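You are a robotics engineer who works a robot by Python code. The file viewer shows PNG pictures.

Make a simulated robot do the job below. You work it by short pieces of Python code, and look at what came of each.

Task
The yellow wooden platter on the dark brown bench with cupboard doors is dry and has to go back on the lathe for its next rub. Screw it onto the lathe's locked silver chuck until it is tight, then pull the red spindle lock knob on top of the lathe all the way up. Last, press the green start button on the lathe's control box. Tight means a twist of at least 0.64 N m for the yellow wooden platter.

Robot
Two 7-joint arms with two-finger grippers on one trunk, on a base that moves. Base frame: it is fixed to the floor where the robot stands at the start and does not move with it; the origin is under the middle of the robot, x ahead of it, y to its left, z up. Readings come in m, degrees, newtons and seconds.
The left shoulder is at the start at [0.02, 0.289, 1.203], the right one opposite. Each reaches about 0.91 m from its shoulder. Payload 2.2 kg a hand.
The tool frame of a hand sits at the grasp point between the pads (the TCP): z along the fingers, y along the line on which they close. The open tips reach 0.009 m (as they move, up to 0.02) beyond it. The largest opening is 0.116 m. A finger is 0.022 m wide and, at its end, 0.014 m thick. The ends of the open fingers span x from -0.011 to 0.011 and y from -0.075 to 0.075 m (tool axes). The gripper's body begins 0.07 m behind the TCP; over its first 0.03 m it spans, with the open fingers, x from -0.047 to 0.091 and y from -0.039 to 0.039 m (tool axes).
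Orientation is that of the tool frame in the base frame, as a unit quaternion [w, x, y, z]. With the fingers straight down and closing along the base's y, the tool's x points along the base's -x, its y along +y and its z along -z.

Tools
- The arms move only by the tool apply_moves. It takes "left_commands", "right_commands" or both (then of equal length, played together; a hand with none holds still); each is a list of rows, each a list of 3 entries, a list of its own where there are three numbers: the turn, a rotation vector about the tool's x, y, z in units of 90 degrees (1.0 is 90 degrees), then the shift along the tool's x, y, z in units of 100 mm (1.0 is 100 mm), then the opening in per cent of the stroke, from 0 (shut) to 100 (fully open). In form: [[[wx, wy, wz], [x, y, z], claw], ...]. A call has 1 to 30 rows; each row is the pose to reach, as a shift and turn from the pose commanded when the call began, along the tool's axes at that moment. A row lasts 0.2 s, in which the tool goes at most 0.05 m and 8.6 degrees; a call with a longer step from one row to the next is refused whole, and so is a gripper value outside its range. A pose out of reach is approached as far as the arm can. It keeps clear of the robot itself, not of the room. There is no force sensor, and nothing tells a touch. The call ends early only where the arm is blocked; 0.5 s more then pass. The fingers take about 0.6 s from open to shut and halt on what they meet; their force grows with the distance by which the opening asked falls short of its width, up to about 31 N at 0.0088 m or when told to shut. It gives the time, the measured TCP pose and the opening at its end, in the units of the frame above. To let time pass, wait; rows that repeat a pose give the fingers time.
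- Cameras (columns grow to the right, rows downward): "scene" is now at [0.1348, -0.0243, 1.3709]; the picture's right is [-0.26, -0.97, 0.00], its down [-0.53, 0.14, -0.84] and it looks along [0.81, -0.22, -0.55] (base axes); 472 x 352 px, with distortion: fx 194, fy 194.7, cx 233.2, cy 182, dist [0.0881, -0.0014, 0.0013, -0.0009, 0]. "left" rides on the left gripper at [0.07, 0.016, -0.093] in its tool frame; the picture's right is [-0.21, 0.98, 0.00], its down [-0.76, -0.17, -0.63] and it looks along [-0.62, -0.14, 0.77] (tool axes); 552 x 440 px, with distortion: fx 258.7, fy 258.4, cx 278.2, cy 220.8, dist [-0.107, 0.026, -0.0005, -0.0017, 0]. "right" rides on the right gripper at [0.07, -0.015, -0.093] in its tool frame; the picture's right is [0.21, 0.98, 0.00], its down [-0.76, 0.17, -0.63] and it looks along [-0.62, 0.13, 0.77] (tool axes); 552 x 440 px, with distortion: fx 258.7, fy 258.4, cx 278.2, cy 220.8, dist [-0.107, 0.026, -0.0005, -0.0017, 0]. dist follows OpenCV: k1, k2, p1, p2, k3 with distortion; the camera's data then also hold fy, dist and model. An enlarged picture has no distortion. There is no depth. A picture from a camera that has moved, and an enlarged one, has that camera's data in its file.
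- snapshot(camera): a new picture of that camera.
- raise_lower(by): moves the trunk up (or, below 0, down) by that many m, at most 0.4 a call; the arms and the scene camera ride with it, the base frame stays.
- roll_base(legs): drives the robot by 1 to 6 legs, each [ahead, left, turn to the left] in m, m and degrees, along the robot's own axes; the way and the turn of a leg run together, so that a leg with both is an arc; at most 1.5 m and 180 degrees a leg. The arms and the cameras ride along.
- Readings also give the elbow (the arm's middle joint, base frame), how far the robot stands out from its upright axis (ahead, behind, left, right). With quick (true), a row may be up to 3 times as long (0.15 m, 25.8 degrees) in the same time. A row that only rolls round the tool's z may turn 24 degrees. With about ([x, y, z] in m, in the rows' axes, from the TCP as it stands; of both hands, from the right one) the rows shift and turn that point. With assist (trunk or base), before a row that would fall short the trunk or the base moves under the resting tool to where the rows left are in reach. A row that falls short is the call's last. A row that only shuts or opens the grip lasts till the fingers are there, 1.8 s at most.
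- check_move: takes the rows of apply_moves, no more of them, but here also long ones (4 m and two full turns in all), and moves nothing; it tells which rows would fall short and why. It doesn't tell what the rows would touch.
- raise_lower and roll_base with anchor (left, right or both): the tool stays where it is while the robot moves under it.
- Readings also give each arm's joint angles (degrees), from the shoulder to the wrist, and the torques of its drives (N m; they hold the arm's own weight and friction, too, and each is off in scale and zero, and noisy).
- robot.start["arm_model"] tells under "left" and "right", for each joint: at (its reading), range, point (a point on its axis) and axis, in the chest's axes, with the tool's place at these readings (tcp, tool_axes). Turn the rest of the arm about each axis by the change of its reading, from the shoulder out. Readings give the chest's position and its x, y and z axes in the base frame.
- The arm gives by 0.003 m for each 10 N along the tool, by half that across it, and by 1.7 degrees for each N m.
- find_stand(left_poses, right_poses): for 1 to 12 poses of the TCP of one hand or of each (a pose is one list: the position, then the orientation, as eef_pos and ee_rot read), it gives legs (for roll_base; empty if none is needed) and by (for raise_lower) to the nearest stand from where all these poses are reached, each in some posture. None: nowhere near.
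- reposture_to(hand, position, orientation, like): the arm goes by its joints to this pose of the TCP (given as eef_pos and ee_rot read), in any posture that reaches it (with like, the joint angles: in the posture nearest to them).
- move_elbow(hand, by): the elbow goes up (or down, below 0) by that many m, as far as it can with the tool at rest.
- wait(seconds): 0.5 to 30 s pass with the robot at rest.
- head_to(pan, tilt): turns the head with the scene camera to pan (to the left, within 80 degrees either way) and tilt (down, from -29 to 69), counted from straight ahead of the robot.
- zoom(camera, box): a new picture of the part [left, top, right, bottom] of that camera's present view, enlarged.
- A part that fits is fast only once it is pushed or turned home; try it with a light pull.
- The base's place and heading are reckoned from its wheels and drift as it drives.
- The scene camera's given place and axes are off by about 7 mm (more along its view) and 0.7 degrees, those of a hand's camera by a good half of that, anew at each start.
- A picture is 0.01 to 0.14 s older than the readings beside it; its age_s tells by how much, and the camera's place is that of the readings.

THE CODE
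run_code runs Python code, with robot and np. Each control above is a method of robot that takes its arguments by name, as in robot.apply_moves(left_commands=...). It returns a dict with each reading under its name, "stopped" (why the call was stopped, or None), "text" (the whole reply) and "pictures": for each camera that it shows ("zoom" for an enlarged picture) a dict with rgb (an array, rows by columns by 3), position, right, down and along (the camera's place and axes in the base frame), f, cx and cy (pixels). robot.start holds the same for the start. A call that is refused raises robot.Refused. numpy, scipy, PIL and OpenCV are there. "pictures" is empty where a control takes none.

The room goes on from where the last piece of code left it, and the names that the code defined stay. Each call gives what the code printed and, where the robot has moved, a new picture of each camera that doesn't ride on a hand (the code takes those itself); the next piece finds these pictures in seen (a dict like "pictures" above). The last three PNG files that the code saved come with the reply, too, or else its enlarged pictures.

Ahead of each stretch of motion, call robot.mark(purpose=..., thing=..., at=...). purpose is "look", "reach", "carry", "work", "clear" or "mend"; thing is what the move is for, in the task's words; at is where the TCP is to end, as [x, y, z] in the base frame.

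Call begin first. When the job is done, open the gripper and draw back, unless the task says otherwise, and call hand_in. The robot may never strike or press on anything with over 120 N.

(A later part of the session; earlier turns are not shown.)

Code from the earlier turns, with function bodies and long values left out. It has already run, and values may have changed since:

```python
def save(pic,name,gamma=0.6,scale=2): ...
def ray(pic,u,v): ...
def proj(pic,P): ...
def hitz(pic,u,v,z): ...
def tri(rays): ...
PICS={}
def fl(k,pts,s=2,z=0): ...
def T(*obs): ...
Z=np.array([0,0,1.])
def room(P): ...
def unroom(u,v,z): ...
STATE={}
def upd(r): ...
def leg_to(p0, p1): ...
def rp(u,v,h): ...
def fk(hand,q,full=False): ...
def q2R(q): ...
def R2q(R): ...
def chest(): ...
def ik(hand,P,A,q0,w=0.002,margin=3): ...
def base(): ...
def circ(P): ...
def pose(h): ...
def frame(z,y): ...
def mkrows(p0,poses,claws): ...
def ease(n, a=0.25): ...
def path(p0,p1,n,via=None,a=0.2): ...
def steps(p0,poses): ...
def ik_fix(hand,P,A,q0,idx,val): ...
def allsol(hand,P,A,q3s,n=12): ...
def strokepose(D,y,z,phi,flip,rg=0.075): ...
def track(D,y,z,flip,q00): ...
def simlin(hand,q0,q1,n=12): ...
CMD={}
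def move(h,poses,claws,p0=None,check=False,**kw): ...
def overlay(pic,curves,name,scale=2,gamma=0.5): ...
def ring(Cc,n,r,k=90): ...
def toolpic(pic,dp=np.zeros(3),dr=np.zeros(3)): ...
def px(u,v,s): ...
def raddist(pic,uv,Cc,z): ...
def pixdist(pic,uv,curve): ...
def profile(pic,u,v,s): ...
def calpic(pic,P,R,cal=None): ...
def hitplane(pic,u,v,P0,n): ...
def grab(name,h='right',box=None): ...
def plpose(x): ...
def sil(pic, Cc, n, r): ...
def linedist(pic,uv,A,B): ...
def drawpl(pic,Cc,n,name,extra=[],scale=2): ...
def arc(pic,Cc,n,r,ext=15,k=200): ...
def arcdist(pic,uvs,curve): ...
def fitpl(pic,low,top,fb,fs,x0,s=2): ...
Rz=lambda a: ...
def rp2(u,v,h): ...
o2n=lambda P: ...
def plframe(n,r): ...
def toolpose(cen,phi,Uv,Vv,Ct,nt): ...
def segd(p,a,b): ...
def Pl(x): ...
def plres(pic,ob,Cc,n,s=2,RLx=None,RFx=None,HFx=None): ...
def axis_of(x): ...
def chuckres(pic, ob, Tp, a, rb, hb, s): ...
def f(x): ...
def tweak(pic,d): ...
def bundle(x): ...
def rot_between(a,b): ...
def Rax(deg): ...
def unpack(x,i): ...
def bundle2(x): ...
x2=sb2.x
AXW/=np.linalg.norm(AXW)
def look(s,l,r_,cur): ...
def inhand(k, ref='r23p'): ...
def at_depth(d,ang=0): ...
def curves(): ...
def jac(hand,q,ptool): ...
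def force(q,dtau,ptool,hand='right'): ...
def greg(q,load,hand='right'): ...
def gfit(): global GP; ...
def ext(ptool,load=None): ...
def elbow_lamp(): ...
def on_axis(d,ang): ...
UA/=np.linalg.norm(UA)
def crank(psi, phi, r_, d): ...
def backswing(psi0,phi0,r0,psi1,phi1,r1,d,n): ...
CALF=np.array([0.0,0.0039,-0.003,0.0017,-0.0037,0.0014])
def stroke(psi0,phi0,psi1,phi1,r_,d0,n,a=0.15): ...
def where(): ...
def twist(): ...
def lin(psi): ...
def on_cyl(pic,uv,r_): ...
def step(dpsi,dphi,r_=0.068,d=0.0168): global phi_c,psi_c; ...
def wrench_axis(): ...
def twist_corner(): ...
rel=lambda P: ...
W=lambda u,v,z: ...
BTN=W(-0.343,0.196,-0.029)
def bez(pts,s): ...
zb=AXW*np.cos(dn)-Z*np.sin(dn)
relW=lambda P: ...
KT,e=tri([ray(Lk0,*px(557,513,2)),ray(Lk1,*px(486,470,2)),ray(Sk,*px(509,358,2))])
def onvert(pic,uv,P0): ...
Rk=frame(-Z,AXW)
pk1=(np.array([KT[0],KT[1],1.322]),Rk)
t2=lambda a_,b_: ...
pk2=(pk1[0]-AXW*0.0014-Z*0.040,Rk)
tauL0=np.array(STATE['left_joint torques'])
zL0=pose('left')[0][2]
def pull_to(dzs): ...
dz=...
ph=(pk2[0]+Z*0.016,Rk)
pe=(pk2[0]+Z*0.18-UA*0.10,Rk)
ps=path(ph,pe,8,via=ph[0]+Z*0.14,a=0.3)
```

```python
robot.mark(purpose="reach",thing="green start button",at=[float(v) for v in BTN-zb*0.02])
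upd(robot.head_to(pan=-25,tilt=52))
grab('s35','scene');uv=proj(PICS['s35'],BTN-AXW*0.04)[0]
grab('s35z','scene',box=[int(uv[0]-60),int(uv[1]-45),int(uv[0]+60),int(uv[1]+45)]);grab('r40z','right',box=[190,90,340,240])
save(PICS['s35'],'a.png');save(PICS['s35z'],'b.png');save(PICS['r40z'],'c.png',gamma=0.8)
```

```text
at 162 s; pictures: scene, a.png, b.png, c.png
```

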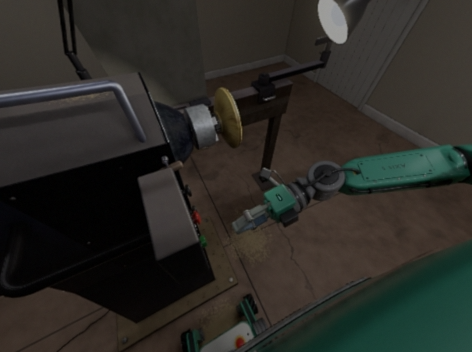

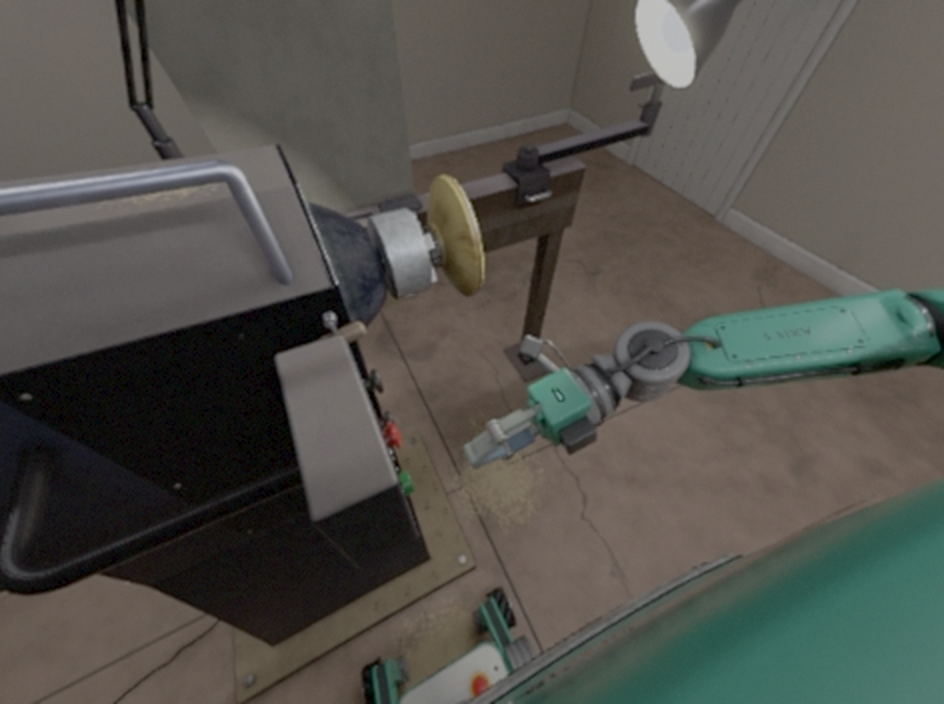

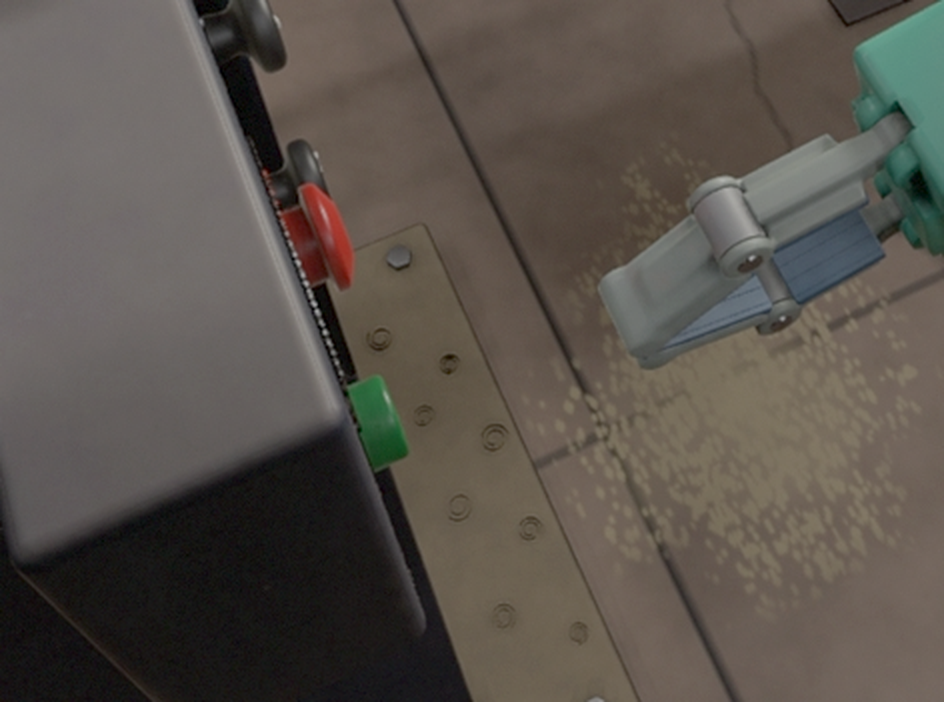

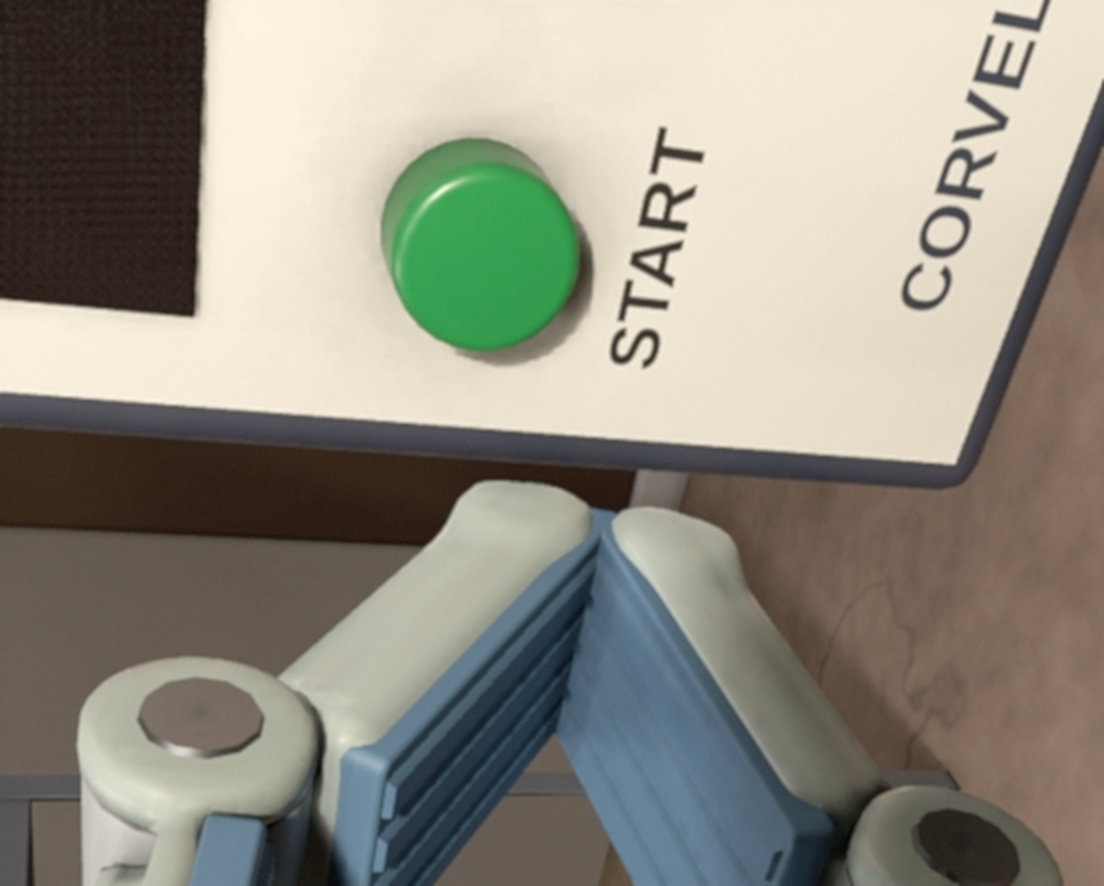

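```python
PR,RR=pose('right');CMD['right']=(PR,RR)
Wr=calpic(PICS['r40z'],PR,RR,CALF);Ss=tweak(PICS['s35z'],x2[16:22])
Bc,e=tri([ray(Wr,*px(487,258,2)),ray(Ss,*px(396,416,2))]);print('button',relW(Bc),e,relW(BTN))
Fc,e=tri([ray(Wr,*px(520,481,2)),ray(Ss,*px(600,288,2))]);print('upper finger +x corner',relW(Fc),e,'in tool',RR.T@(Fc-PR))
tipw=PR+RR@np.array([0,-0.005,0.021]);print('tip model',relW(tipw),'offset',relW(Bc)-relW(tipw))
print('scene proj of tip',proj(Ss,tipw)*2)
Rc_,e=tri([ray(calpic(PICS['r40'],PR,RR,CALF),*px(461,68,1.7)),ray(Ss,*px(342,232,2))]);print('red',relW(Rc_),e)
```

```text
button [-0.3399  0.1804  1.0665] [0.0006097658007108739, 0.000609765800710718] [-0.343   0.1961  1.0713]
upper finger +x corner [-0.3333  0.1155  1.0773] [0.00112745688591835, 0.0011274568859182816] in tool [ 0.0104 -0.0077  0.0192]
tip model [-0.3437  0.1167  1.0742] offset [ 0.0038  0.0638 -0.0078]
scene proj of tip [[614.3993 327.5979]]
red [-0.2813  0.1765  1.0666] [0.0012732073351374854, 0.0012732073351372597]
at 162 s; pictures: none, as the robot has not moved
```

```python
tp_=np.array([0,-0.003,0.021])
def at_btn(dv): return (Bc+AXW*dv-RR@tp_,RR)
ps=path((PR,RR),at_btn(-0.010),5,via=at_btn(-0.035)[0],a=0.3)+[at_btn(d_) for d_ in(-0.004,0.001,0.005,0.0065)]
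t=move('right',ps,0,check=True)
tauR0=np.array(STATE['right_joint torques'])
robot.mark(purpose="work",thing="green start button",at=[float(v) for v in ps[-1][0]])
if 'every row' in t:
    r=move('right',ps,0)
    print(ext([0,0,0.02]),relW(pose('right')[0]+pose('right')[1]@tp_))
    grab('r41','right');grab('s36z','scene',box=[int(uv[0]-60),int(uv[1]-45),int(uv[0]+60),int(uv[1]+45)])
    save(PICS['r41'],'a.png',gamma=0.8,scale=1.7);save(PICS['s36z'],'b.png')
```

```text
every row is in reach
t 164.0 stopped None {} | pos [0.3675 0.1312 1.0686] err [-0.0012 -0.0005 -0.0005] rot err [ 0.06 -0.1   0.11] gap 0.0 
 q [53.7, 57.9, 87.7, 133.5, 110.2, 10.9, 30.4] tau [11.99, 2.24, 7.8, 5.72, 0.06, -1.14, -0.1] elbow [-0.0246, -0.2148, 1.2033]
(array([-2.3, -7. ,  2.2]), array([-0.53,  0.06,  0.09, -0.05,  0.1 , -0.02, -0.05])) [-0.3405  0.1858  1.066 ]
at 164 s; pictures: scene, a.png, b.png
```

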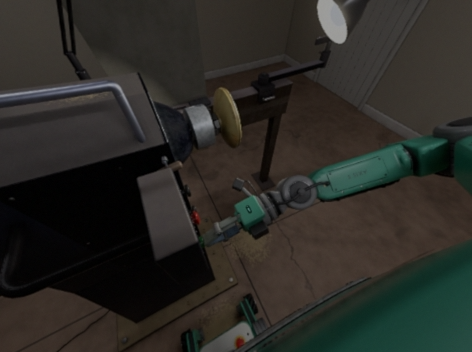

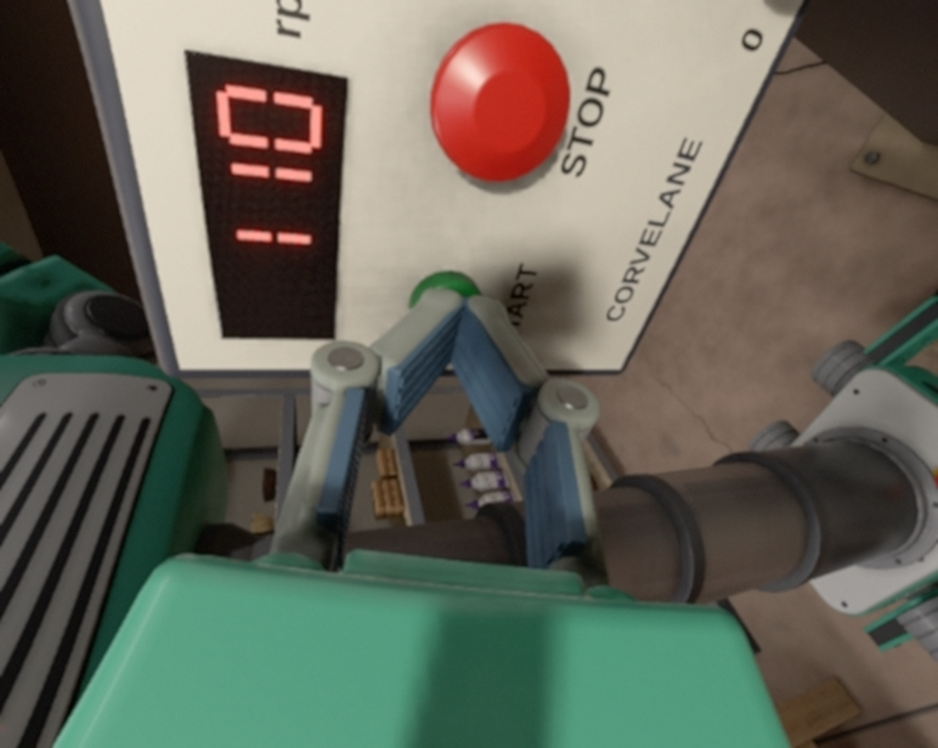

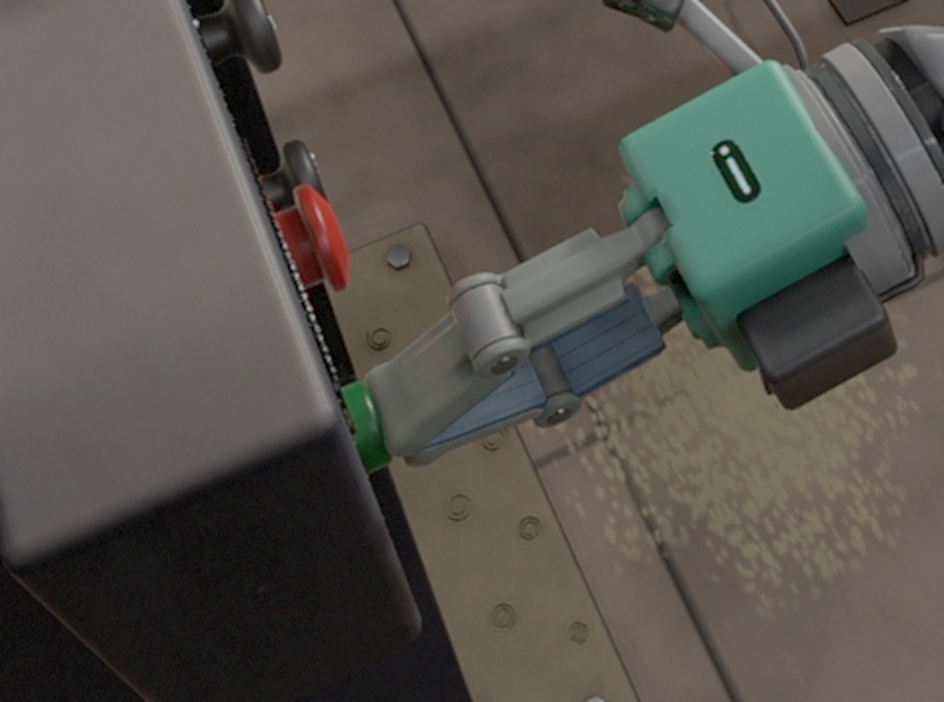

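```python
pe=(at_btn(-0.13)[0]-Z*0.01,RR)
ps=path(CMD['right'],pe,7,a=0.3)
robot.mark(purpose="clear",thing="green start button",at=[float(v) for v in pe[0]])
r=move('right',ps,[0,0,0,35,70,100,100])
upd(robot.wait(seconds=2.5))
grab('r42','right');grab('s37z','scene',box=[170,75,270,160]);grab('l37','left')
save(PICS['r42'],'a.png',gamma=0.8,scale=1.7);save(PICS['s37z'],'b.png');save(PICS['l37'],'c.png',gamma=0.8,scale=1.7)
print(STATE['t'],STATE['right_finger_gap'],STATE['left_finger_gap'])
```

```text
t 166.7 stopped None {} | pos [0.2838 0.0269 1.0576] err [ 0.0017  0.0007 -0.0018] rot err [-0.12  0.14  0.07] gap 0.114 
 q [28.8, 77.2, 113.7, 129.4, 147.6, 32.2, -11.9] tau [7.77, 9.62, 7.47, 5.56, 0.56, 0.08, -0.14] elbow [-0.1472, -0.1882, 1.2425]
169.3 0.114 0.1144
at 170 s; pictures: scene, a.png, b.png, c.png
```

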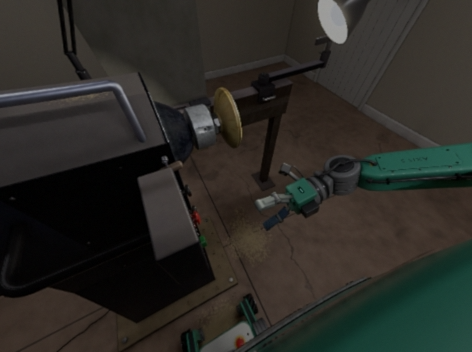

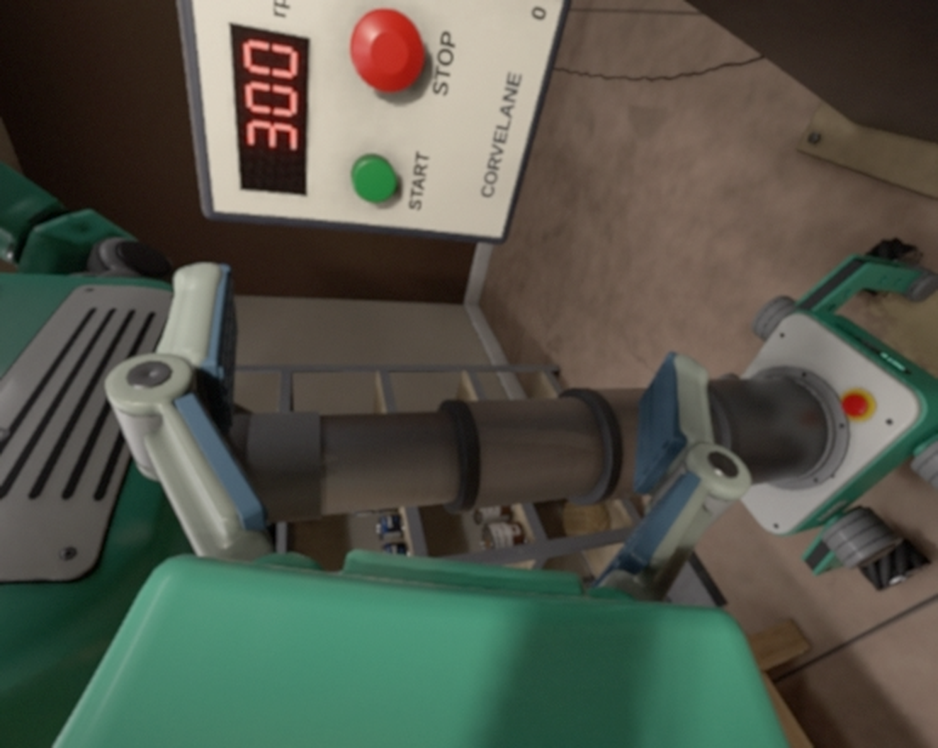

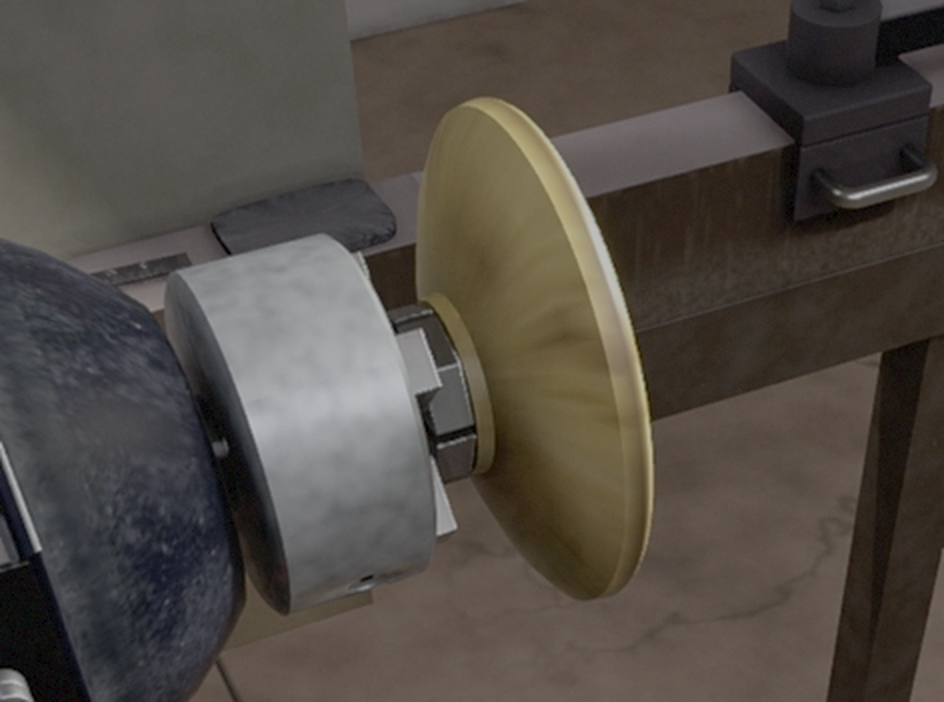

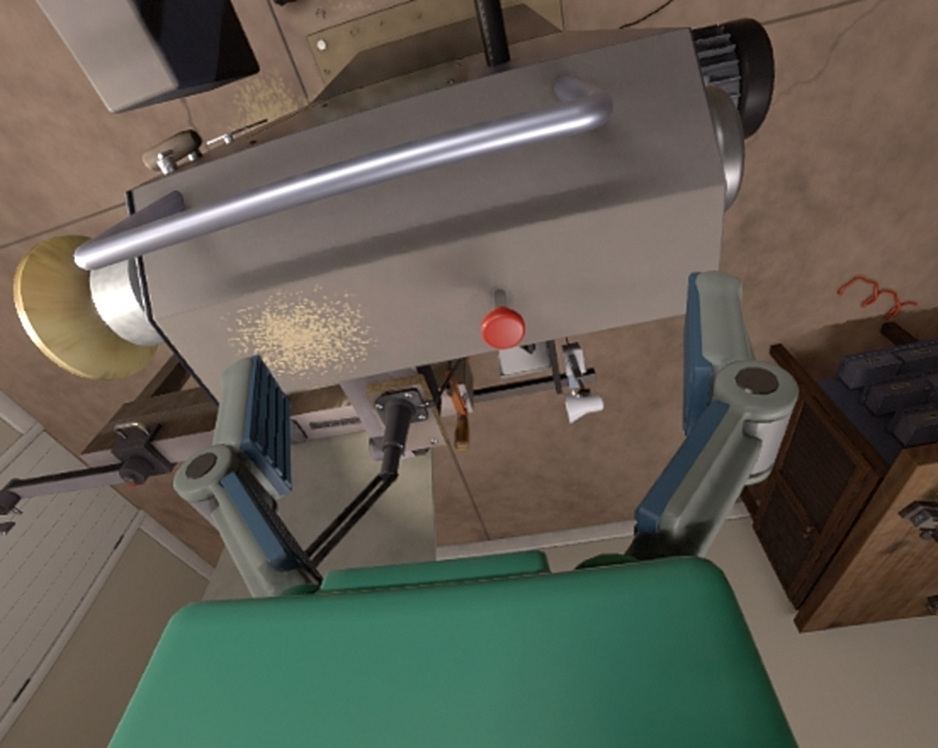

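Request:
hand_in()

```text
Handed in.
```

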